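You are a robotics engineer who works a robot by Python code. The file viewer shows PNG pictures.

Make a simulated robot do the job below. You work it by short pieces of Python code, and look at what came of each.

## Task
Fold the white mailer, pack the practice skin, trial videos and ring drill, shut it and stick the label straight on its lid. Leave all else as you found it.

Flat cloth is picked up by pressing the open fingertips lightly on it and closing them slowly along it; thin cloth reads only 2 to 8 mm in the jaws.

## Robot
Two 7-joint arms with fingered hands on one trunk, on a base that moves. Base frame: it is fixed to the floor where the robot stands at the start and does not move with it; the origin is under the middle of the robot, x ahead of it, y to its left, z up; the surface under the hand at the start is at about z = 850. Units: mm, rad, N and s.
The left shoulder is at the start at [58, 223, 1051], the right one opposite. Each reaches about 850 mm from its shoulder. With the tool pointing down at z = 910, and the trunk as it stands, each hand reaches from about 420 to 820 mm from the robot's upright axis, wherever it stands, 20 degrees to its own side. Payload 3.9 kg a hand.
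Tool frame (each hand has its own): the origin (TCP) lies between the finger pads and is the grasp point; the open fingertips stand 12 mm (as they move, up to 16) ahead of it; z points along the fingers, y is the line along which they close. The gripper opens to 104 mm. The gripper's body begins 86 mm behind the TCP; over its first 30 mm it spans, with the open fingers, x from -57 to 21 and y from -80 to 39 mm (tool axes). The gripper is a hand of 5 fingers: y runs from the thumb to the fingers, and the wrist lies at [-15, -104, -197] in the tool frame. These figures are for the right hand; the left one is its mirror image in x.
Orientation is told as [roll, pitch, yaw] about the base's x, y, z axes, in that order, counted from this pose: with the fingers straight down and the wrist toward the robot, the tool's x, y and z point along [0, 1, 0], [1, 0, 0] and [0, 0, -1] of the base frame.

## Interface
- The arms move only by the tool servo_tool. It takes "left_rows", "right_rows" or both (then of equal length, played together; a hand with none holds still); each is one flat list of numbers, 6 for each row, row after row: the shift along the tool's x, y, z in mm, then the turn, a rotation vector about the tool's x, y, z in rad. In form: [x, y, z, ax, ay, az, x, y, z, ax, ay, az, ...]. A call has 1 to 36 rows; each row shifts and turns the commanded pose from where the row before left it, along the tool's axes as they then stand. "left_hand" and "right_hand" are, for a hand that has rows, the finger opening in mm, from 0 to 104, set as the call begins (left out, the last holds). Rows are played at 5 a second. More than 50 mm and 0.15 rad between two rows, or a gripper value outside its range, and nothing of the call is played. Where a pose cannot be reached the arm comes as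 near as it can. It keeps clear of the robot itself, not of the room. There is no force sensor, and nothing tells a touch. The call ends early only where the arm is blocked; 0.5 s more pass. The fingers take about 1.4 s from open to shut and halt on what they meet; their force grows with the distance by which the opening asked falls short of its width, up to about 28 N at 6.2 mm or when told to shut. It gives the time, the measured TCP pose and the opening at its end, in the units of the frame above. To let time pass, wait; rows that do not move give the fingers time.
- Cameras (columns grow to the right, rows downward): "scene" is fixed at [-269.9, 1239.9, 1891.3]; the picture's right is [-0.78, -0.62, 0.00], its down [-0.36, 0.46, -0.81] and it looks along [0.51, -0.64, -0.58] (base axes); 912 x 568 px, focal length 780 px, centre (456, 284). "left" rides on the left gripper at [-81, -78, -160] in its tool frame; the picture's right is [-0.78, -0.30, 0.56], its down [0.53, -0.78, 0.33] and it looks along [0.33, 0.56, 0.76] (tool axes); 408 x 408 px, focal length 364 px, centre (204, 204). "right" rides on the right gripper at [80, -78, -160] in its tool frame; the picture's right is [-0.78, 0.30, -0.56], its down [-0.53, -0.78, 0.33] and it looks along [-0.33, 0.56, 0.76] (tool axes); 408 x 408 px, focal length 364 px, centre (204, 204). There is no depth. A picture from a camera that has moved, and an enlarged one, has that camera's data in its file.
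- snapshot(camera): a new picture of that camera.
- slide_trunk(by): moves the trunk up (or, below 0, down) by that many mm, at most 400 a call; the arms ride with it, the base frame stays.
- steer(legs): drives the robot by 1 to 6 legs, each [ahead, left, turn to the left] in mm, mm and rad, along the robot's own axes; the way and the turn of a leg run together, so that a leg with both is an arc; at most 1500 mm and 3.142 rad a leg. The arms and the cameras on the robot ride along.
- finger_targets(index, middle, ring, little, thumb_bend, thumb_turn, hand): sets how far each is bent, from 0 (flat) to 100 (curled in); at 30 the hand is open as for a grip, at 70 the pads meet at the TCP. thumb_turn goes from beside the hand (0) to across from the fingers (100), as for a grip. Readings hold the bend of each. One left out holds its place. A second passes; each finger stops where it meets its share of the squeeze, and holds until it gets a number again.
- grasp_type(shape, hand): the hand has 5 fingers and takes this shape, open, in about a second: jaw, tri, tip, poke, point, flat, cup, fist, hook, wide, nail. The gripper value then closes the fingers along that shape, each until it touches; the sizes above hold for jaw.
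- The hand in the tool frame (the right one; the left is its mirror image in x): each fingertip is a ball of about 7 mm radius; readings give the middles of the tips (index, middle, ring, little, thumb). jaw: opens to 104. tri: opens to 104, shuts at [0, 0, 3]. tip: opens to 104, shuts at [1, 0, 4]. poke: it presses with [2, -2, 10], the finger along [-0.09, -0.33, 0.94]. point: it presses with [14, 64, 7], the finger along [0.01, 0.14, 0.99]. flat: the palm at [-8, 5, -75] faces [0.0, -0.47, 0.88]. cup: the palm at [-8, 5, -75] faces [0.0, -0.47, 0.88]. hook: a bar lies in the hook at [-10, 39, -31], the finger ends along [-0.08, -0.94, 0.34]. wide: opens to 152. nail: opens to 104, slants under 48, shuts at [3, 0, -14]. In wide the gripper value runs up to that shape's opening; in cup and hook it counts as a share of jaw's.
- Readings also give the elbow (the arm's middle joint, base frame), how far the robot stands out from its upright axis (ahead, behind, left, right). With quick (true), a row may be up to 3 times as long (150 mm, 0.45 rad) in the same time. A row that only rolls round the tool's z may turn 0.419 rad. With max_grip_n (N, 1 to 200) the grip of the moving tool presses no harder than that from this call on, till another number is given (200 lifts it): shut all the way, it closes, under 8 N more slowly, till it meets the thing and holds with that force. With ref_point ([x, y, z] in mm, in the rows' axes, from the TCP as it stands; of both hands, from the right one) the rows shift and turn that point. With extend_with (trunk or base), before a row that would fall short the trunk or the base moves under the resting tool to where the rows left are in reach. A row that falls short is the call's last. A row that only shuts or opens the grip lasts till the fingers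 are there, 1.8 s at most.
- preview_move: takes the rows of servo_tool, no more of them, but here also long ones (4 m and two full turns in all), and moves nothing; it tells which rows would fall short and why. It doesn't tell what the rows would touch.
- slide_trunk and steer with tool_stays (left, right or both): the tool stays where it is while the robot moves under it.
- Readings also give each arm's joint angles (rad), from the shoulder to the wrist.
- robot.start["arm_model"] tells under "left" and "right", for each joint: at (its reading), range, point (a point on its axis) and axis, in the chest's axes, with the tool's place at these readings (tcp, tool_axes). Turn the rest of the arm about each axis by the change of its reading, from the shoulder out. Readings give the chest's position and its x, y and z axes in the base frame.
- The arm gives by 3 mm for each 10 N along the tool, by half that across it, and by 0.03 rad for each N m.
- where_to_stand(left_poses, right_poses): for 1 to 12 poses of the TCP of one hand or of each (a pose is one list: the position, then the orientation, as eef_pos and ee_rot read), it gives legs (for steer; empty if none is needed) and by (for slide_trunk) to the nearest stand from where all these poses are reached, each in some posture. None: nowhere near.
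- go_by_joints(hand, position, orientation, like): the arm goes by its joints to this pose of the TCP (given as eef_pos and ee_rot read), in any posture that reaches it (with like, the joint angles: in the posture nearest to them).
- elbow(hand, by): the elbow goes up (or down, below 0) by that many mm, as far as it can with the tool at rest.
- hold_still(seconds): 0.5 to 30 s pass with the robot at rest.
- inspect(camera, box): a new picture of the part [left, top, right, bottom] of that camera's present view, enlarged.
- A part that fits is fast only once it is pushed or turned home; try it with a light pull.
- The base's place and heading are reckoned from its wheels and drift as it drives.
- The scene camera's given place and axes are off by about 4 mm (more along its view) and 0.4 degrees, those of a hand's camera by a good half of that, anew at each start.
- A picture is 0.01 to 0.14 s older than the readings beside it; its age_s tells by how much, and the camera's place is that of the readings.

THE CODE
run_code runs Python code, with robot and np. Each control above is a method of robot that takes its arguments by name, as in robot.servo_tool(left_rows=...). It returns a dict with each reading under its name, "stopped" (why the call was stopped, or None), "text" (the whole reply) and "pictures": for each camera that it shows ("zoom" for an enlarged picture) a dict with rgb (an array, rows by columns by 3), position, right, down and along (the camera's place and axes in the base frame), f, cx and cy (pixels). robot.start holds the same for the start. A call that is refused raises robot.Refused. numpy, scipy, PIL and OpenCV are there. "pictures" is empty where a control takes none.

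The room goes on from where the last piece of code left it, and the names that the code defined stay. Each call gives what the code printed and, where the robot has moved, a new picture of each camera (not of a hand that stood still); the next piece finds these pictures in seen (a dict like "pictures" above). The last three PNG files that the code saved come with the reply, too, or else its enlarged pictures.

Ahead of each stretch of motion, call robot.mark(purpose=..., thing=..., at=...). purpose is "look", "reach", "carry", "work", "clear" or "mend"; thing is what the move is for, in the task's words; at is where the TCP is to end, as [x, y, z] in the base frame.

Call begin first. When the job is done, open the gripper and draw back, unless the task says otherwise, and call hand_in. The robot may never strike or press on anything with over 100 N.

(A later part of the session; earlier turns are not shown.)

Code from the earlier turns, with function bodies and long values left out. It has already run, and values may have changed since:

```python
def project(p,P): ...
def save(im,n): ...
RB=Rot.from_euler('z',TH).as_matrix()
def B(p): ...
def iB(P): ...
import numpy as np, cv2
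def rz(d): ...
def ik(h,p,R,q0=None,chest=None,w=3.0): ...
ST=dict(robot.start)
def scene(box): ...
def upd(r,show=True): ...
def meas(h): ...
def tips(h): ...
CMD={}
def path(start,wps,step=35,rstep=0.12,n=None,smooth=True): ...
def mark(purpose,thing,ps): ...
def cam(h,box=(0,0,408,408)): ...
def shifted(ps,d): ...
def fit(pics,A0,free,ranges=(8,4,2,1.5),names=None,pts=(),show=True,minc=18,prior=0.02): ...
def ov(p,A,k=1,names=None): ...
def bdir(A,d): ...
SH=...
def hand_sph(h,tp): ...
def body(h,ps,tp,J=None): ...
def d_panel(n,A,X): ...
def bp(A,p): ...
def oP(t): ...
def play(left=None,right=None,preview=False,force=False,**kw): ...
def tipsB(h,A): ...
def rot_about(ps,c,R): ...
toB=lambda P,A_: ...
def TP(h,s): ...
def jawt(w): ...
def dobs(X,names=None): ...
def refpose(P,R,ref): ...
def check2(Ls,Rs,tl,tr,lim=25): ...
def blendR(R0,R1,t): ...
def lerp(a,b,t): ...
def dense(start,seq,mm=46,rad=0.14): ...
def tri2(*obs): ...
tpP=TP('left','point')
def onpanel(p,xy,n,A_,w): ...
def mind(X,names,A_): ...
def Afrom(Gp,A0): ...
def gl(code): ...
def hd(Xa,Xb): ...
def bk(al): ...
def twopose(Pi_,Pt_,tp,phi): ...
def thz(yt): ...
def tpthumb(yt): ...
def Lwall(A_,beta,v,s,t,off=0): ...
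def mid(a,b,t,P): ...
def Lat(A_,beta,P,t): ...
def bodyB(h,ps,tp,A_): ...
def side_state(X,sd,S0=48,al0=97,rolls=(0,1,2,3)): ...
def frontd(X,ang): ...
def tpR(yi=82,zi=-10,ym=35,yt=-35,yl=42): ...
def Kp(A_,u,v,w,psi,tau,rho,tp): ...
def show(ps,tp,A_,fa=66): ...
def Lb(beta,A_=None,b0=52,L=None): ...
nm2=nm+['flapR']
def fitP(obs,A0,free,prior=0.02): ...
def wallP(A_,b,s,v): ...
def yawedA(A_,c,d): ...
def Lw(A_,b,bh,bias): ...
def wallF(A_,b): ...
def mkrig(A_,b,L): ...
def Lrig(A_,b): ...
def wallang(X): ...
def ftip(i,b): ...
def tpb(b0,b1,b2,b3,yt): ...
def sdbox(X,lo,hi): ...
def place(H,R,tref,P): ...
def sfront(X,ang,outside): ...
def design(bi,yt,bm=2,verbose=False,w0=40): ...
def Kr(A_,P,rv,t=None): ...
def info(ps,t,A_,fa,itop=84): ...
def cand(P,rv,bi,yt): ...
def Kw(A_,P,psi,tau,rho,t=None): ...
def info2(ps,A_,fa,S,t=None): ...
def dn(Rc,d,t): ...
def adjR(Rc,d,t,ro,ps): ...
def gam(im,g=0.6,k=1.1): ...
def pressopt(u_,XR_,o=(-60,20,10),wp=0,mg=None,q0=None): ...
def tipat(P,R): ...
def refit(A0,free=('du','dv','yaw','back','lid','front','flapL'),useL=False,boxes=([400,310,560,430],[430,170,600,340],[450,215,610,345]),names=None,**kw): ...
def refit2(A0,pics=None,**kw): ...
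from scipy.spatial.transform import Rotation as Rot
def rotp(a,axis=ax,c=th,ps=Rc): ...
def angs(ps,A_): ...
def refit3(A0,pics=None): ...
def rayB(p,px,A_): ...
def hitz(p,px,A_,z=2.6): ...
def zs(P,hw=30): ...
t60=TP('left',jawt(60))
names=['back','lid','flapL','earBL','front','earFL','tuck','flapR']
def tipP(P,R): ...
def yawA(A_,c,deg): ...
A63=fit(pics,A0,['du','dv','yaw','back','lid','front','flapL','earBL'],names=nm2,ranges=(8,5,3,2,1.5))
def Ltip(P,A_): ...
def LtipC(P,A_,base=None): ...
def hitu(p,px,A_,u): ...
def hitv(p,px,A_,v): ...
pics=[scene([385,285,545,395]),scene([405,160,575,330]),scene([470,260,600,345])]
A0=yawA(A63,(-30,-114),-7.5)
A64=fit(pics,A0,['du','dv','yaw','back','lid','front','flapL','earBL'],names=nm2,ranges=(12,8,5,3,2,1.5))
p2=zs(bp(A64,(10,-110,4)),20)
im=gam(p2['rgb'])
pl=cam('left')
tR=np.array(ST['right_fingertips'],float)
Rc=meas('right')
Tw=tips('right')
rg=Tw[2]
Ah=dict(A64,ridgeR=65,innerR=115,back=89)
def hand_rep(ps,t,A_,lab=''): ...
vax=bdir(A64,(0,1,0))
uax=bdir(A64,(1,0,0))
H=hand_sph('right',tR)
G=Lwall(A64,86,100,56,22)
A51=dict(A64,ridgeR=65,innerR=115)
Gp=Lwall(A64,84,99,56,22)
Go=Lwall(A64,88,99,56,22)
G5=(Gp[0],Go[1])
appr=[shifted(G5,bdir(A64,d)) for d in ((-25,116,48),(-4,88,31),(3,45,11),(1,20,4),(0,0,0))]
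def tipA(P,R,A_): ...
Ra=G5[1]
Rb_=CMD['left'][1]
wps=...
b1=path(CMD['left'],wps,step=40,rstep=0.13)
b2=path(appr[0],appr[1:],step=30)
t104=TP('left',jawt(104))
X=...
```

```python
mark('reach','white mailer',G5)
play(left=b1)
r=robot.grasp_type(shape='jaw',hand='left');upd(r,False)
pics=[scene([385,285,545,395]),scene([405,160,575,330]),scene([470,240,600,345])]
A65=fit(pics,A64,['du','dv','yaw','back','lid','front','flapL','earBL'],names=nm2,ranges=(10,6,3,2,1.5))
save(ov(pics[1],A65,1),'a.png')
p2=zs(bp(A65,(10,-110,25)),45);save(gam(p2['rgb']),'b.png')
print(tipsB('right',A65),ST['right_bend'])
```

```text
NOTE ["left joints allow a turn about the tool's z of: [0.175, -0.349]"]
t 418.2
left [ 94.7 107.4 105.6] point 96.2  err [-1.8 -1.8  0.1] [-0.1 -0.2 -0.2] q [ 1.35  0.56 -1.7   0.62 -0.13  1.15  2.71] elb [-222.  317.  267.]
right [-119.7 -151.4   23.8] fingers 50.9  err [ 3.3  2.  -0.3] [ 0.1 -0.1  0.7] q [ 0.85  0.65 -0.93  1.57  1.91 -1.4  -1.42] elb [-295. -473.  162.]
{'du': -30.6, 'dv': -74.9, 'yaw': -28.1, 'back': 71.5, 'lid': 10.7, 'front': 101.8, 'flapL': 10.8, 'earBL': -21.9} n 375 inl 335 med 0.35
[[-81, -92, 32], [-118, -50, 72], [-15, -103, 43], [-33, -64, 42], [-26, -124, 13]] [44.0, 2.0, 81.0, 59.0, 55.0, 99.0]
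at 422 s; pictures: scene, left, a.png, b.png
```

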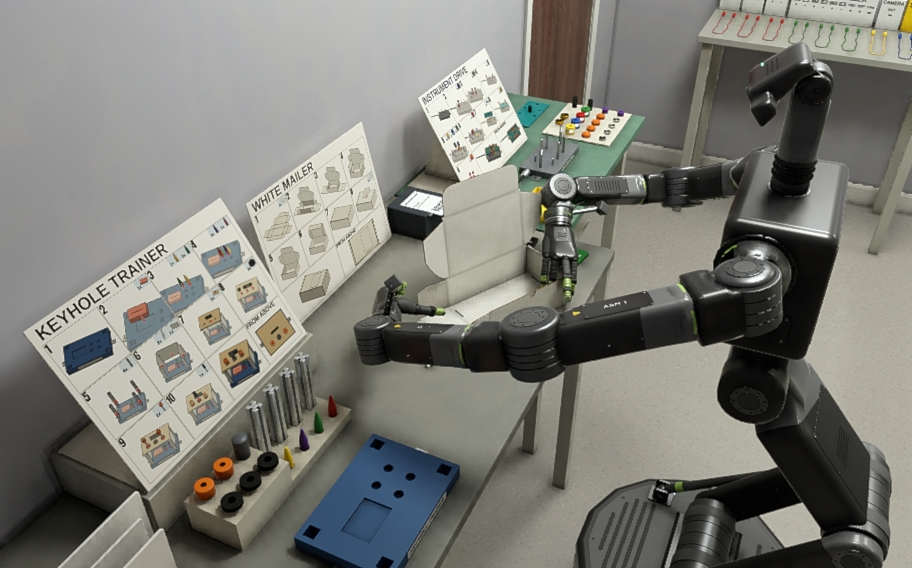

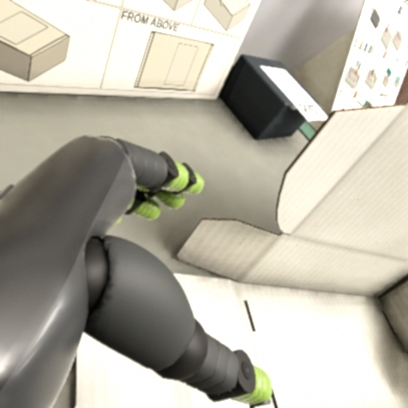

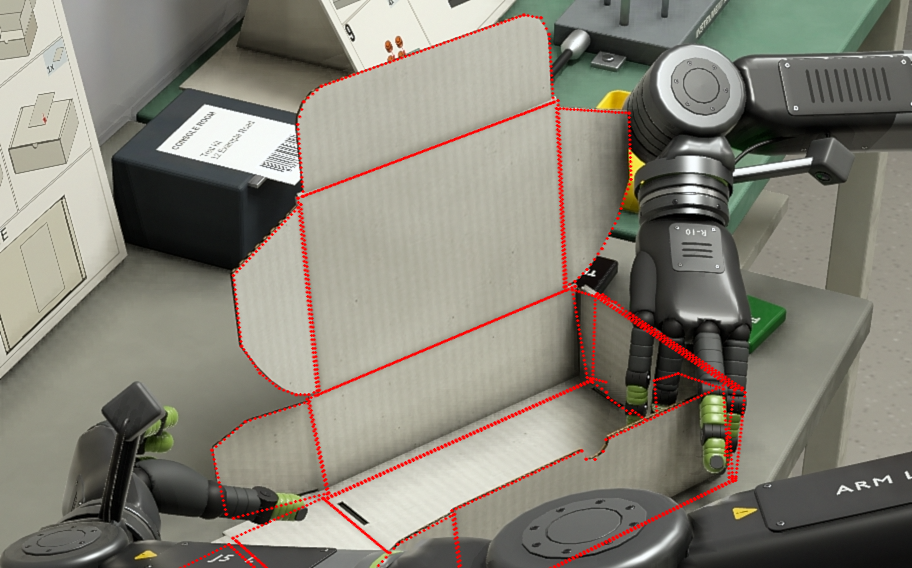

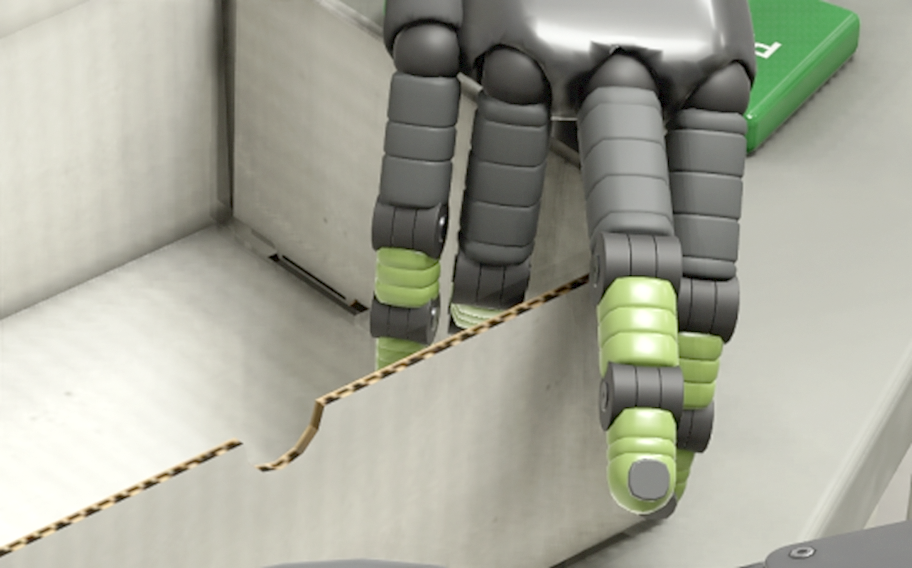

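```python
A0=yawA(A64,(-30,-114),-6.8);A0.update(back=82,front=90,lid=0)
pics=[scene([405,160,575,330]),scene([470,240,600,345]),scene([410,270,520,340])]
A65=fit(pics,A0,['du','dv','yaw'],names=['bottom','front','sideL'],ranges=(8,4,2,1.5))
A65=fit(pics,A65,['back','lid','flapL','earBL'],names=nm2,ranges=(12,6,3,1.5))
A65=fit(pics,A65,['du','dv','yaw','back','lid','front','flapL','earBL'],names=nm2,ranges=(3,2,1.5))
save(ov(pics[0],A65,1),'a.png')
pl=cam('left');save(ov(pl,A65,2),'c.png')
print(tipsB('right',A65),tipsB('left',A65))
G=Lwall(A65,88,103,56,22);print(ik('left',G[0],G[1])[:2],iB(G[0]))
```

```text
{'du': -18.7, 'dv': -81.0, 'yaw': -27.8} n 149 inl 138 med 0.15
{'back': 85.9, 'lid': -2.8, 'flapL': 6.8, 'earBL': -13.7} n 369 inl 335 med 0.31
{'du': -21.6, 'dv': -79.4, 'yaw': -27.9, 'back': 82.7, 'lid': 0.3, 'front': 92.8, 'flapL': 7.5, 'earBL': -14.9} n 396 inl 365 med 0.31
[[-91, -92, 32], [-128, -50, 72], [-25, -103, 43], [-43, -64, 42], [-36, -124, 13]] [[74, 221, 108], [65, 226, 91], [68, 235, 78], [58, 255, 69], [-41, 210, 107]]
(array([ 1.2807385 ,  0.23248571, -1.74630979,  0.37897262, -0.08172898,
        1.14833031,  2.64816788]), np.float64(0.11294813075071063)) [ 91.45993669 -22.69306586  57.76588631]
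at 427 s; pictures: a.png, c.png
```

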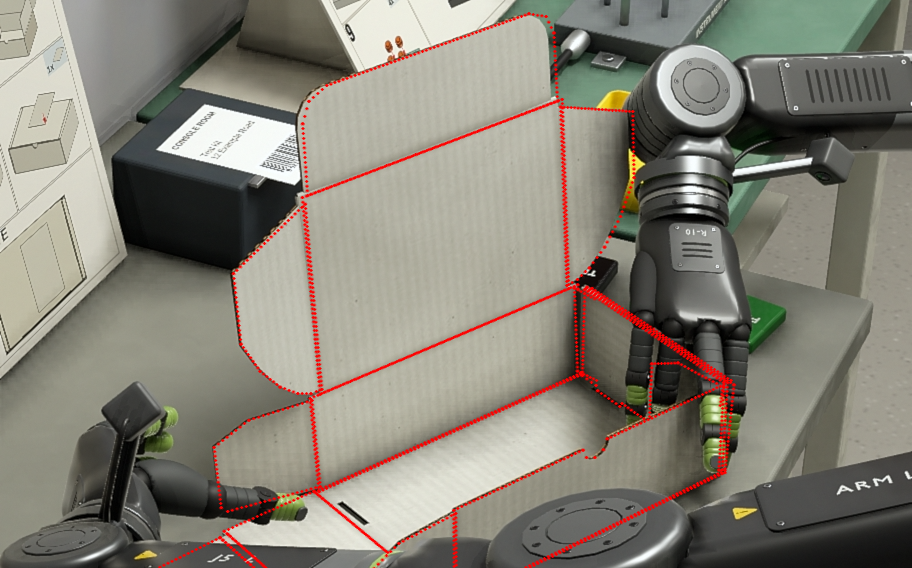

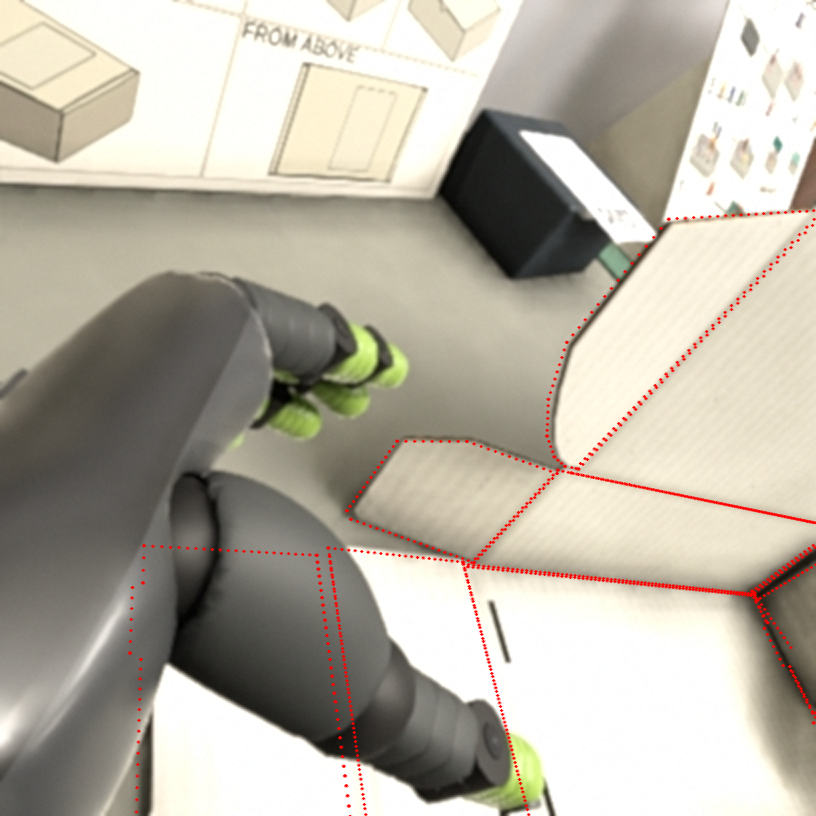

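```python
cP=(-30,-114)
Ae=yawA(A65,cP,-1.0)
def Gy(A_,dy,v=105,du=0,beta=88):
    Gp=Lwall(A_,84,v,56,22);Go=Lwall(dict(A_,yaw=A_['yaw']+dy),beta,v,56,22);return shifted((Gp[0],Go[1]),bdir(A_,(du,0,0)))
G5=Gy(Ae,6,du=2)
appr=[shifted(G5,bdir(Ae,d)) for d in ((-6,92,38),(1,48,13),(1,20,4),(0,0,0))]
b2=path(CMD['left'],appr,step=30)
t70=TP('left',jawt(70))
for p_ in b2:
    X=body('left',p_,t70);print(toB(iB(p_[0]),Ae).round(),{k:int(v) for k,v in mind(X,names[:6],Ae).items()},int(dobs(X).min()),ik('left',p_[0],p_[1])[0][3].round(2))
cW=bp(Ae,(cP[0],cP[1],0));print(cW)
sw=[rot_about(Gy(Ae,0),cW,rz(a)) for a in range(6,58,6)]
q=None
for p_ in sw:
    q,e,J=ik('left',p_[0],p_[1],q0=q);print(iB(p_[0]).round(),q.round(2),round(e,1))
play(left=b2+dense(b2[-1],sw),preview=True)
```

```text
[ 46. 217. 103.] {'back': 100, 'lid': 102, 'flapL': 50, 'earBL': 50, 'front': 114, 'earFL': 82} 48 0.15
[ 69. 205.  98.] {'back': 91, 'lid': 93, 'flapL': 50, 'earBL': 39, 'front': 119, 'earFL': 92} 55 0.14
[ 76. 184.  89.] {'back': 72, 'lid': 77, 'flapL': 45, 'earBL': 23, 'front': 111, 'earFL': 89} 46 0.14
[ 80. 159.  73.] {'back': 48, 'lid': 54, 'flapL': 38, 'earBL': 17, 'front': 96, 'earFL': 83} 30 0.14
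[ 81. 133.  64.] {'back': 33, 'lid': 38, 'flapL': 35, 'earBL': 15, 'front': 86, 'earFL': 79} 20 0.28
[ 79. 105.  57.] {'back': 32, 'lid': 34, 'flapL': 15, 'earBL': -5, 'front': 79, 'earFL': 62} 14 0.56
[-101.45727701 -166.13209718    0.        ]
[83. -6. 57.] [ 1.34  0.42 -1.87  0.74  0.08  0.91  2.6 ] 0.0
[65. 12. 57.] [ 1.39  0.58 -1.95  1.04  0.21  0.69  2.5 ] 0.0
[45. 29. 57.] [ 1.4   0.72 -1.96  1.28  0.33  0.5   2.39] 0.0
[24. 43. 57.] [ 1.36  0.84 -1.9   1.48  0.45  0.33  2.23] 0.0
[ 2. 55. 57.] [ 1.22  0.96 -1.74  1.65  0.63  0.16  1.99] 0.0
[-22.  64.  57.] [ 0.84  1.04 -1.3   1.81  0.7  -0.04  1.77] 0.0
[-47.  72.  57.] [ 0.4   1.   -0.81  1.96  0.57 -0.23  1.75] 0.0
[-72.  76.  57.] [ 0.07  0.88 -0.48  2.1   0.45 -0.39  1.71] 0.0
[-97.  78.  57.] [-0.15  0.71 -0.28  2.22  0.33 -0.52  1.66] 0.0
PREVIEW: left hand would fall short: row 1, 2 (row 1: the arm is stretched; short by 8.0 mm and 0.0 rad; another posture of the arm reaches the last pose; with extend_with the robot looks for a place from which the rows are in reach)
at 429 s; pictures: scene
```

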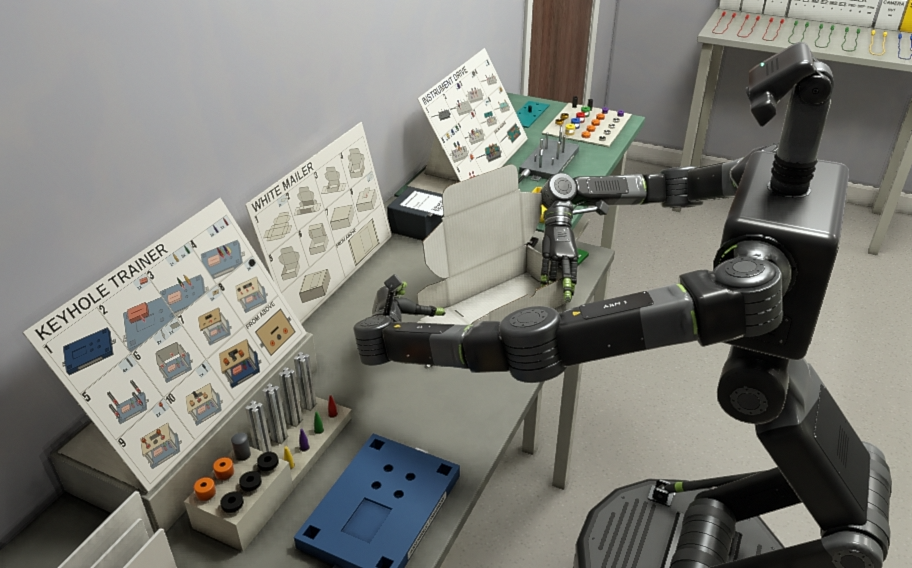

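```python
G5=Gy(Ae,14,v=110,du=-12)
appr=[shifted(G5,bdir(Ae,d)) for d in ((-16,86,37),(-5,48,14),(-1,20,4),(0,0,0))]
b2=path(CMD['left'],appr,step=30)
t96=TP('left',jawt(96))
for p_ in b2:
    X=body('left',p_,t96);print(toB(iB(p_[0]),Ae).round(),toB(iB(p_[0]+p_[1]@t96[0]),Ae).round(),toB(iB(p_[0]+p_[1]@t96[3]),Ae).round(),{k:int(v) for k,v in mind(X,names[:6],Ae).items()},int(dobs(X).min()),ik('left',p_[0],p_[1])[0][3].round(2))
Af=yawA(Ae,cP,14)
G6=Lwall(Af,89,103,56,22)
print(iB(G5[0]).round(),iB(G6[0]).round())
b3=[lerp(G5,G6,f) for f in (0.25,0.5,0.75,1)]
play(left=b2+b3,preview=True)
```

```text
[ 39. 209. 100.] [ 93. 214. 103.] [ 84. 252.  65.] {'back': 98, 'lid': 101, 'flapL': 52, 'earBL': 46, 'front': 93, 'earFL': 63} 57 0.61
[ 52. 189.  91.] [105. 197.  93.] [ 94. 233.  56.] {'back': 81, 'lid': 86, 'flapL': 45, 'earBL': 27, 'front': 81, 'earFL': 60} 47 0.73
[ 59. 164.  75.] [112. 172.  77.] [101. 209.  40.] {'back': 59, 'lid': 66, 'flapL': 41, 'earBL': 9, 'front': 70, 'earFL': 54} 32 0.78
[ 64. 138.  64.] [117. 146.  66.] [106. 183.  29.] {'back': 41, 'lid': 47, 'flapL': 38, 'earBL': 6, 'front': 60, 'earFL': 53} 21 0.84
[ 65. 110.  57.] [119. 118.  60.] [108. 155.  23.] {'back': 32, 'lid': 34, 'flapL': 20, 'earBL': -9, 'front': 56, 'earFL': 36} 14 0.94
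[ 90. -16.  57.] [53. 17. 58.]
PREVIEW: every row is in reach
at 432 s; pictures: scene
```

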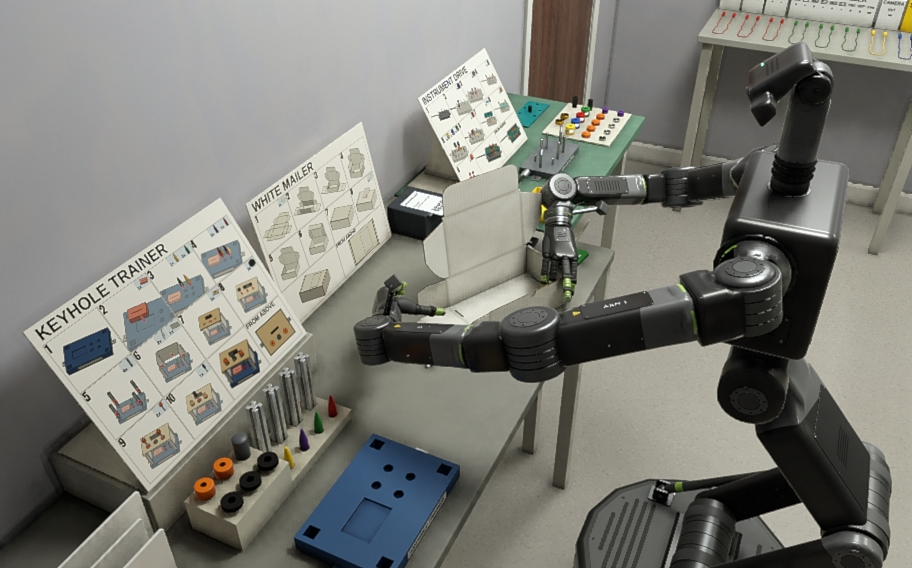

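```python
mark('reach','white mailer',G6)
play(left=b2,left_hand=96)
b3=[lerp(G5,G6,f) for f in (0.12,0.28,0.46,0.64,0.82,1)]
play(left=b3,left_hand=24)
print(ST['left_fingertips'],ST['right_bend'])
pics=[scene([405,160,585,330]),scene([470,240,600,345]),scene([400,300,530,400])]
A0=yawA(Af,cP,-2);A0.update(back=88,front=91)
save(ov(pics[0],A0,1),'a.png');save(ov(pics[2],A0,1),'b.png')
```

```text
NOTE ["left joints allow a turn about the tool's z of: [0.524, -0.349]"]
t 433.9
left [ 90.8 -17.6  57.8] jaw 93.5  err [ 0.6 -1.6  0.3] [ 0.2 -0.5  0.1] q [ 1.27  0.51 -1.68  0.96 -0.12  0.63  2.71] elb [-220.  303.  238.]
right [-121.7 -153.5   24.6] fingers 52.0  err [ 1.3 -0.1  0.5] [-0.1 -0.1  0.6] q [ 0.85  0.66 -0.93  1.57  1.91 -1.4  -1.42] elb [-293. -473.  164.]
NOTE ["left joints allow a turn about the tool's z of: [0.873, -0.524]"]
t 435.6
left [52.1 16.5 58.2] jaw 20.1  err [-1.2 -0.8  0.4] [0.  0.1 0.1] q [ 1.24  0.68 -1.66  1.18 -0.12  0.58  2.67] elb [-250.  351.  242.]
right [-120.5 -152.3   25.7] fingers 54.6  err [2.4 1.  1.6] [-0.  -0.1  0.7] q [ 0.85  0.65 -0.93  1.57  1.91 -1.4  -1.42] elb [-294. -470.  160.]
[[-5.9, 13.3, 1.9], [10.6, 12.9, 0.8], [26.6, 16.7, -1.3], [42.8, 46.5, -13.6], [-1.8, -0.1, -4.4]] [44.0, 2.0, 82.0, 59.0, 58.0, 97.0]
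at 436 s; pictures: scene, right, left, a.png, b.png
```

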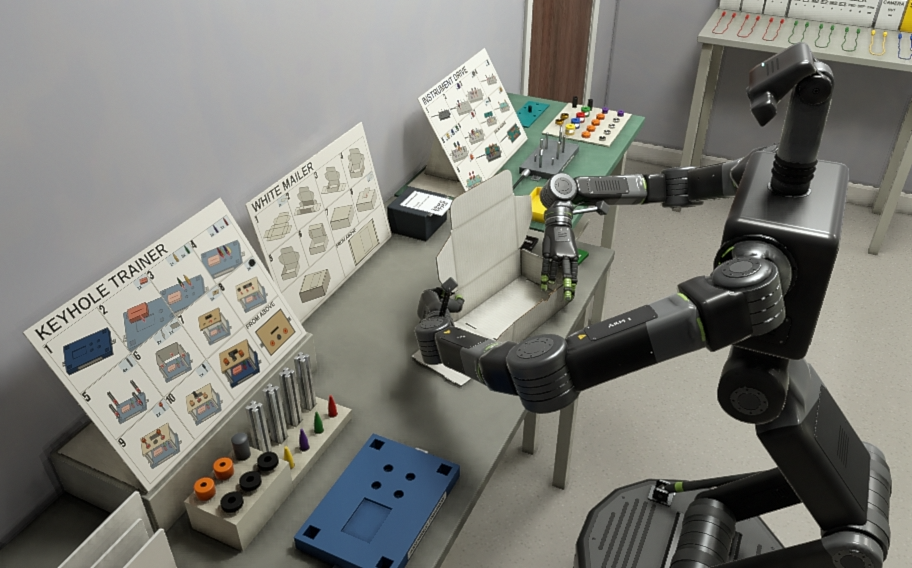

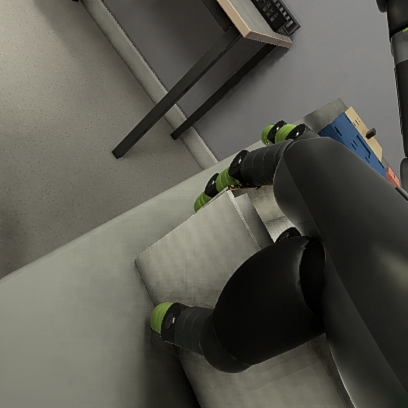

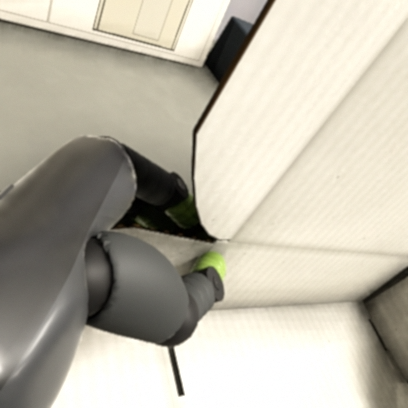

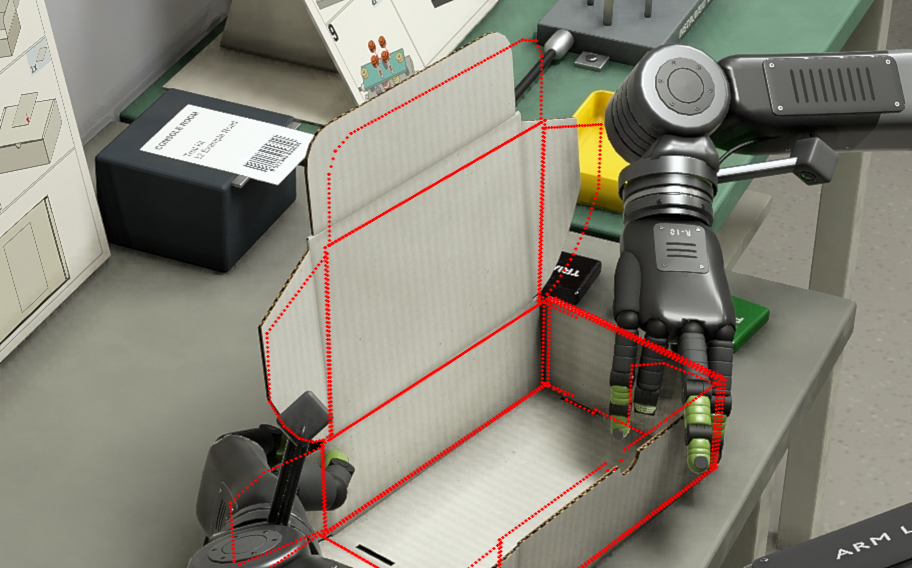

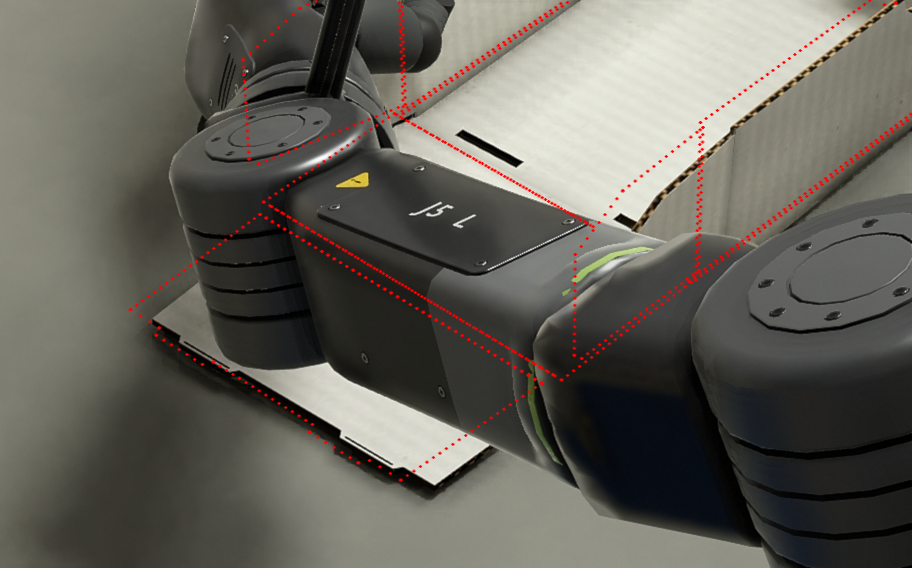

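```python
A0=yawA(Af,cP,0);A0.update(back=82,front=84,lid=0)
A66=fit(pics,A0,['du','dv','yaw'],names=['bottom','sideL','innerL'],ranges=(12,8,4,2,1.5))
A66=fit(pics,A66,['back','lid','flapL','front','flapR'],names=nm2,ranges=(14,8,4,2,1.5))
A66=fit(pics,A66,['du','dv','yaw','back','lid','front','flapL','flapR'],names=nm2,ranges=(3,2,1.5))
save(ov(pics[0],A66,1),'a.png');save(ov(pics[2],A66,1),'b.png')
p2=zs(bp(A66,(10,-110,25)),45);save(gam(p2['rgb']),'c.png')
print(tipsB('right',A66),tipsB('left',A66),ST['right_fingertips'],ST['left_bend'])
```

```text
{'du': -42.6, 'dv': -68.3, 'yaw': -15.1} n 101 inl 95 med 0.27
{'back': 83.3, 'lid': 0.2, 'flapL': 9.6, 'front': 86.2, 'flapR': -0.6} n 397 inl 336 med 0.38
{'du': -43.9, 'dv': -67.5, 'yaw': -15.5, 'back': 82.6, 'lid': 0.7, 'front': 86.7, 'flapL': 10.2, 'flapR': -2.2} n 398 inl 372 med 0.32
[[-85, -78, 34], [-110, -28, 73], [-21, -104, 45], [-30, -60, 44], [-36, -125, 14]] [[84, 103, 63], [83, 110, 48], [86, 118, 34], [116, 136, 23], [70, 110, 62]] [[7.7, 41.1, 3.7], [-10.5, 103.8, -16.9], [-23.0, -15.5, -22.7], [-45.5, 20.4, -9.0], [4.9, -29.3, 3.2]] [68.0, 67.0, 64.0, 42.0, 82.0, 100.0]
at 436 s; pictures: a.png, b.png, c.png
```

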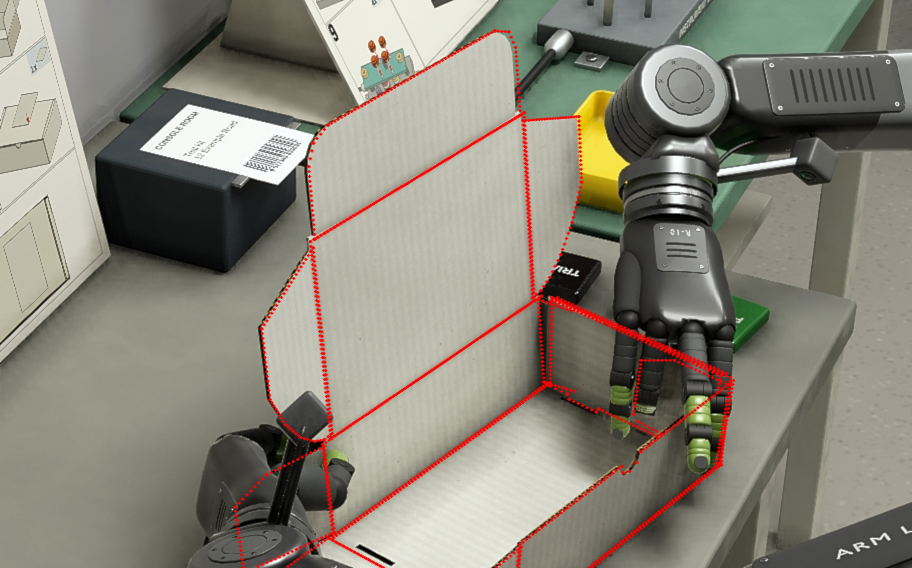

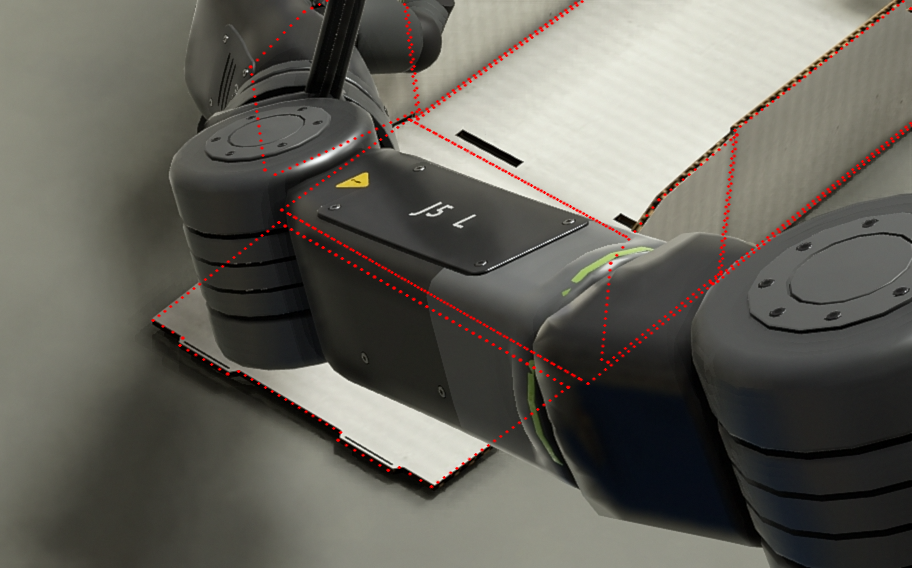

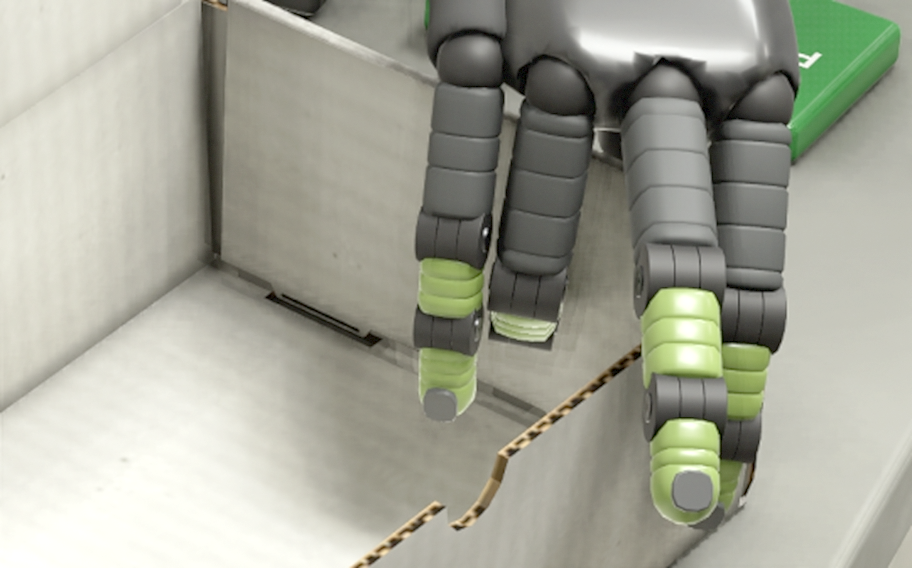

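```python
RT=[(56,(-27.8,25.7,0)),(64,(-27.5,16,0)),(70,(-27,7,-1)),(78,(-25.1,-9.1,-16.1)),(80,(-24.6,-12.9,-19.6)),(83,(-23,-17,-25))]
def rtip(b): return np.array([np.interp(b,[x[0] for x in RT],[x[1][k] for x in RT]) for k in range(3)])
Rc=meas('right');th0=np.array([3.,-24,3.2])
Rb=rz(A66['yaw']).T@RB.T@Rc[1];print('psi',np.degrees(np.arctan2(-Rb[1,0],-Rb[0,0])).round(1),'tilt',np.degrees(np.arcsin(Rb[2,1])).round(1),'roll',np.degrees(np.arcsin(Rb[2,0])).round(1))
thW=iB(Rc[0]+Rc[1]@np.array(ST['right_fingertips'][4]))
xax=RB.T@Rc[1][:,0]
def Rtilt(d,ps=None): 
    ps=ps or Rc
    return rot_about(ps,thW,Rot.from_rotvec(-xax*np.radians(d)).as_matrix())
cT=(-36,-118)
for dt in (0,7):
  ps=Rtilt(dt)
  for sw_ in (0,8,16,24,32,41):
    At=yawA(A66,cT,sw_)
    f=lambda t:toB(iB(ps[0]+ps[1]@t),At)
    bs=np.arange(56,83.1,0.5);dv=np.array([f(rtip(b))[1]-f(th0)[1] for b in bs]);b=bs[np.argmin(abs(dv-18.5))]
    t=np.array([ftip(0,1),ftip(1,2),rtip(b),ftip(3,59),th0]);X=bodyB('right',ps,t,At);g=X[:,4]
    print(dt,sw_,'ring',b,f(rtip(b)).round(),'th',f(th0).round(),'idx',f(t[0]).round(),'mid',f(t[1]).round(),'front90',[int(frontd(X[g==k],90)[0].min()) for k in(0,1)],'front83',[int(frontd(X[g==k],83)[0].min()) for k in(0,1)],'little',int(sdbox(X[g==3],(-68.5,-116,0),(68.5,-108,77)).min()))
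```

```text
psi 42.5 tilt 17.2 roll -4.9
0 0 ring 81.0 [ -21. -102.   44.] th [ -38. -120.   15.] idx [-121.  -50.   76.] mid [-110.  -28.   71.] front90 [11, 5] front83 [8, 3] little 27
0 8 ring 79.5 [ -20. -101.   42.] th [ -38. -120.   15.] idx [-110.  -39.   76.] mid [-96. -19.  71.] front90 [9, 2] front83 [6, -1] little 25
0 16 ring 78.5 [ -19. -101.   41.] th [ -38. -119.   15.] idx [-99. -30.  76.] mid [-82. -11.  71.] front90 [6, -3] front83 [3, -7] little 23
0 24 ring 77.0 [ -17. -100.   39.] th [ -39. -119.   15.] idx [-86. -22.  76.] mid [-67.  -6.  71.] front90 [2, -2] front83 [-1, 5] little 21
0 32 ring 76.0 [ -15. -100.   38.] th [ -39. -118.   15.] idx [-72. -16.  76.] mid [-51.  -3.  71.] front90 [-5, 13] front83 [0, 21] little 18
0 41 ring 74.5 [ -12. -100.   36.] th [ -39. -118.   15.] idx [-56. -11.  76.] mid [-32.  -2.  71.] front90 [8, 30] front83 [16, 39] little 15
7 0 ring 79.5 [ -20. -101.   43.] th [ -38. -120.   16.] idx [-116.  -58.   89.] mid [-105.  -35.   85.] front90 [15, 12] front83 [13, 10] little 23
7 8 ring 78.5 [ -19. -101.   42.] th [ -38. -120.   16.] idx [-107.  -47.   89.] mid [-93. -26.  85.] front90 [14, 10] front83 [13, 8] little 22
7 16 ring 77.5 [ -18. -102.   41.] th [ -38. -119.   16.] idx [-96. -38.  89.] mid [-80. -19.  85.] front90 [13, 6] front83 [11, 4] little 19
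7 24 ring 76.0 [ -17. -100.   40.] th [ -39. -119.   16.] idx [-84. -30.  89.] mid [-65. -14.  85.] front90 [11, 5] front83 [8, 11] little 17
7 32 ring 75.0 [ -15. -101.   39.] th [ -39. -119.   16.] idx [-72. -24.  89.] mid [-50. -11.  85.] front90 [7, 16] front83 [10, 24] little 15
7 41 ring 73.5 [ -12. -100.   38.] th [ -39. -118.   16.] idx [-57. -20.  89.] mid [-33. -10.  85.] front90 [13, 31] front83 [20, 40] little 12
at 436 s; pictures: none, as the robot has not moved
```

```python
tR=np.array(ST['right_fingertips'],float)
for sw_ in (8,14,20):
  At=dict(yawA(A66,cT,sw_),ridgeR=65,innerR=115,back=90,flapR=0)
  vax=bdir(At,(0,1,0));uax=bdir(At,(1,0,0))
  for ro in (20,26,32):
    for ti in (0,6):
      t=tR.copy();t[4]=th0;t[2]=rtip(79-sw_*0.15);t[0]=ftip(0,30)
      rgW=iB(Rc[0]+Rc[1]@t[2])
      R=Rot.from_rotvec(vax*np.radians(ro)).as_matrix()@Rot.from_rotvec(uax*np.radians(ti)).as_matrix()
      hand_rep(rot_about(Rc,rgW,R),t,At,f'sw {sw_} roll {ro} tilt {ti}')
```

```text
sw 8 roll 20 tilt 0 edge [22, 24, 21, 22, 27, 11] near [  24. -114.  102.   15.    5.] | outer [-5, 13] flap -8 back 38 front [-1, 17, 30, 42] ik 0.0 [ 0.9  0.6 -1.   1.3  2.2 -1.6 -1.4] [[-84, -57, 62], [-81, -19, 97], [-22, -97, 40], [-21, -61, 44], [-46, -120, 22]]
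sw 8 roll 20 tilt 6 edge [20, 22, 17, 18, 31, 10] near [  20. -113.  102.   15.    5.] | outer [-8, 12] flap 4 back 39 front [0, 23, 31, 44] ik 0.0 [ 0.9  0.6 -0.9  1.3  2.2 -1.6 -1.4] [[-82, -57, 66], [-78, -23, 105], [-22, -97, 40], [-19, -62, 48], [-46, -117, 20]]
sw 8 roll 26 tilt 0 edge [24, 24, 20, 19, 27, 6] near [  30. -114.   97.   15.    5.] | outer [-5, 8] flap -9 back 30 front [-1, 22, 33, 43] ik 0.0 [ 0.9  0.5 -1.   1.2  2.2 -1.6 -1.3] [[-81, -57, 69], [-75, -19, 103], [-22, -97, 40], [-20, -61, 44], [-47, -120, 25]]
sw 8 roll 26 tilt 6 edge [22, 21, 16, 15, 31, 5] near [  26. -113.   97.   15.    5.] | outer [-8, 7] flap 0 back 32 front [-1, 28, 33, 44] ik 0.0 [ 0.9  0.5 -0.9  1.2  2.2 -1.6 -1.4] [[-79, -57, 72], [-71, -23, 110], [-22, -97, 40], [-19, -62, 47], [-48, -117, 23]]
sw 8 roll 32 tilt 0 edge [25, 23, 19, 16, 27, 0] near [  36. -114.   92.   15.    5.] | outer [-5, 2] flap -12 back 22 front [-1, 27, 33, 43] ik 0.0 [ 1.   0.5 -1.   1.1  2.3 -1.7 -1.3] [[-78, -57, 75], [-68, -19, 108], [-22, -97, 40], [-20, -61, 44], [-49, -120, 28]]
sw 8 roll 32 tilt 6 edge [23, 20, 15, 11, 31, 0] near [  32. -113.   92.   15.    5.] | outer [-8, 1] flap 0 back 25 front [-1, 34, 34, 45] ik 0.0 [ 0.9  0.5 -0.9  1.1  2.3 -1.7 -1.3] [[-75, -57, 78], [-64, -23, 115], [-22, -97, 40], [-18, -62, 47], [-50, -117, 26]]
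sw 14 roll 20 tilt 0 edge [23, 24, 20, 20, 28, 11] near [  22. -109.  103.   15.    5.] | outer [-5, 13] flap 0 back 39 front [-7, 12, 35, 48] ik 0.0 [ 1.   0.6 -1.1  1.3  2.2 -1.6 -1.3] [[-77, -52, 60], [-71, -13, 94], [-21, -97, 39], [-15, -63, 42], [-45, -119, 23]]
sw 14 roll 20 tilt 6 edge [21, 21, 16, 16, 32, 10] near [  21. -117.  101.   15.    5.] | outer [-8, 12] flap 10 back 41 front [-7, 20, 36, 50] ik 0.0 [ 0.9  0.6 -1.   1.3  2.2 -1.6 -1.4] [[-75, -52, 65], [-68, -17, 102], [-21, -97, 39], [-14, -64, 46], [-46, -117, 21]]
sw 14 roll 26 tilt 0 edge [24, 24, 19, 17, 28, 6] near [  28. -109.   98.   15.    5.] | outer [-5, 8] flap -4 back 32 front [-7, 18, 36, 49] ik 0.0 [ 1.   0.5 -1.1  1.2  2.2 -1.6 -1.3] [[-74, -52, 66], [-65, -13, 99], [-21, -97, 39], [-15, -63, 42], [-47, -119, 26]]
sw 14 roll 26 tilt 6 edge [22, 21, 15, 12, 32, 5] near [  28. -117.   97.   15.    5.] | outer [-8, 7] flap 6 back 33 front [-7, 26, 37, 50] ik 0.0 [ 0.9  0.5 -1.   1.2  2.2 -1.6 -1.4] [[-72, -52, 70], [-61, -17, 106], [-21, -97, 39], [-13, -64, 45], [-48, -117, 24]]
sw 14 roll 32 tilt 0 edge [25, 22, 18, 14, 28, 1] near [  34. -109.   93.   15.    5.] | outer [-5, 3] flap -8 back 24 front [-7, 24, 37, 49] ik 0.0 [ 1.   0.5 -1.1  1.1  2.3 -1.7 -1.3] [[-71, -52, 72], [-58, -13, 103], [-21, -97, 39], [-14, -63, 41], [-48, -119, 28]]
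sw 14 roll 32 tilt 6 edge [23, 20, 14, 9, 32, 0] near [  33. -117.   91.   15.    5.] | outer [-8, 2] flap 3 back 26 front [-4, 33, 38, 51] ik 0.0 [ 0.9  0.5 -1.   1.1  2.3 -1.7 -1.3] [[-69, -52, 76], [-54, -17, 110], [-21, -97, 39], [-12, -64, 44], [-49, -117, 27]]
sw 20 roll 20 tilt 0 edge [24, 24, 19, 17, 28, 11] near [  23. -112.  103.   15.    5.] | outer [-5, 14] flap 7 back 40 front [-5, 13, 39, 54] ik 0.0 [ 1.   0.6 -1.1  1.3  2.1 -1.6 -1.3] [[-70, -48, 58], [-60, -9, 90], [-19, -96, 38], [-9, -65, 41], [-45, -119, 23]]
sw 20 roll 20 tilt 6 edge [21, 21, 15, 13, 32, 10] near [  21. -111.  102.   15.    5.] | outer [-8, 12] flap 16 back 41 front [-4, 21, 39, 55] ik 0.0 [ 0.9  0.6 -1.   1.3  2.2 -1.6 -1.4] [[-68, -48, 63], [-57, -13, 99], [-19, -96, 38], [-8, -66, 44], [-46, -117, 21]]
sw 20 roll 26 tilt 0 edge [25, 23, 18, 14, 28, 6] near [  30. -112.   98.   15.    5.] | outer [-5, 9] flap 1 back 32 front [-3, 19, 40, 54] ik 0.0 [ 1.   0.5 -1.1  1.2  2.2 -1.6 -1.3] [[-67, -48, 64], [-54, -9, 94], [-19, -96, 38], [-9, -65, 40], [-46, -119, 26]]
sw 20 roll 26 tilt 6 edge [23, 21, 14, 10, 32, 5] near [  28. -111.   97.   15.    5.] | outer [-8, 7] flap 11 back 33 front [-1, 28, 40, 56] ik 0.0 [ 0.9  0.5 -1.   1.2  2.2 -1.6 -1.3] [[-65, -48, 68], [-50, -13, 102], [-19, -96, 38], [-7, -66, 43], [-47, -117, 24]]
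sw 20 roll 32 tilt 0 edge [25, 22, 17, 11, 28, 1] near [  36. -112.   93.   15.    5.] | outer [-5, 4] flap -3 back 24 front [0, 26, 40, 54] ik 0.0 [ 1.   0.5 -1.1  1.1  2.2 -1.7 -1.3] [[-64, -48, 68], [-48, -9, 98], [-19, -96, 38], [-9, -65, 39], [-48, -119, 29]]
sw 20 roll 32 tilt 6 edge [23, 20, 13, 6, 32, 0] near [  34. -111.   92.   15.    5.] | outer [-8, 2] flap 8 back 26 front [2, 35, 41, 56] ik 0.0 [ 0.9  0.5 -1.   1.1  2.3 -1.7 -1.3] [[-62, -48, 73], [-43, -13, 105], [-19, -96, 38], [-7, -66, 42], [-49, -117, 27]]
at 436 s; pictures: none, as the robot has not moved
```

```python
mark('work','white mailer',CMD['right'])
r=robot.finger_targets(hand='right',index=0,middle=0,ring=80);upd(r,False)
print(ST['right_fingertips'],ST['right_bend'])
thW=tips('right')[4];xax=RB.T@meas('right')[1][:,0]
R0=CMD['right'];L0=CMD['left'];cW=bp(A66,(-32,-116,0))
Rs=[rot_about(R0,thW,Rot.from_rotvec(-xax*np.radians(d)).as_matrix()) for d in (2.5,5,7,7)]
Ls=[rot_about(L0,cW,rz(a)) for a in (2,5,9,12)]
mark('work','white mailer',Ls[-1])
play(left=Ls,right=Rs)
pics=[scene([405,160,585,330]),scene([470,240,600,345]),scene([400,300,530,420])]
def refit4(A0,pics):
    A_=fit(pics,A0,['du','dv','yaw'],names=['bottom','sideL','innerL'],ranges=(12,8,4,2,1.5),show=False)
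    A_=fit(pics,A_,['back','lid','flapL','front'],names=nm2,ranges=(14,8,4,2,1.5),show=False)
    return fit(pics,A_,['du','dv','yaw','back','lid','front','flapL'],names=nm2,ranges=(3,2,1.5))
A67=refit4(yawA(A66,(-32,-116),11.5),pics)
save(ov(pics[0],A67,1),'a.png');save(ov(pics[2],A67,1),'b.png')
p2=zs(bp(A67,(10,-110,25)),45);save(gam(p2['rgb']),'c.png')
print(tipsB('right',A67),tipsB('left',A67),ST['right_fingertips'],ST['right_bend'])
```

```text
[[13.6, 84.7, -11.4], [-10.4, 105.7, -18.8], [-21.5, -16.9, -23.4], [-45.5, 20.4, -9.0], [6.2, -30.9, 4.1]] [10.0, 1.0, 83.0, 59.0, 55.0, 95.0]
NOTE ["left joints allow a turn about the tool's z of: [1.571, -0.698]", "right joints allow a turn about the tool's z of: [3.84, -1.92]"]
t 439.0
left [ 9.6 45.  58.9] jaw 25.2  err [-1.1 -1.2  1.1] [-0.  -0.2 -0.1] q [ 1.12  0.92 -1.57  1.58 -0.07  0.22  2.6 ] elb [-308.  408.  233.]
right [-120.6 -153.2   26.3] fingers 117.5  err [ 1.8  1.9 -0.9] [-0.1  0.   0.4] q [ 0.82  0.64 -0.89  1.49  2.01 -1.44 -1.51] elb [-295. -472.  153.]
{'du': -79.8, 'dv': -46.8, 'yaw': -6.3, 'back': 67.7, 'lid': 20.9, 'front': 78.0, 'flapL': 21.2} n 109 inl 81 med 0.52
[[-87, -55, 88], [-73, -33, 88], [1, -119, 42], [0, -74, 47], [-19, -138, 8]] [[98, 96, 62], [97, 102, 46], [97, 112, 33], [99, 130, 23], [59, 97, 58]] [[12.8, 97.0, -25.4], [-10.4, 105.7, -18.8], [-21.0, -15.9, -23.0], [-45.5, 20.4, -9.0], [8.3, -32.9, 4.1]] [0.0, 1.0, 82.0, 59.0, 53.0, 95.0]
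at 439 s; pictures: scene, right, left, a.png, b.png, c.png
```

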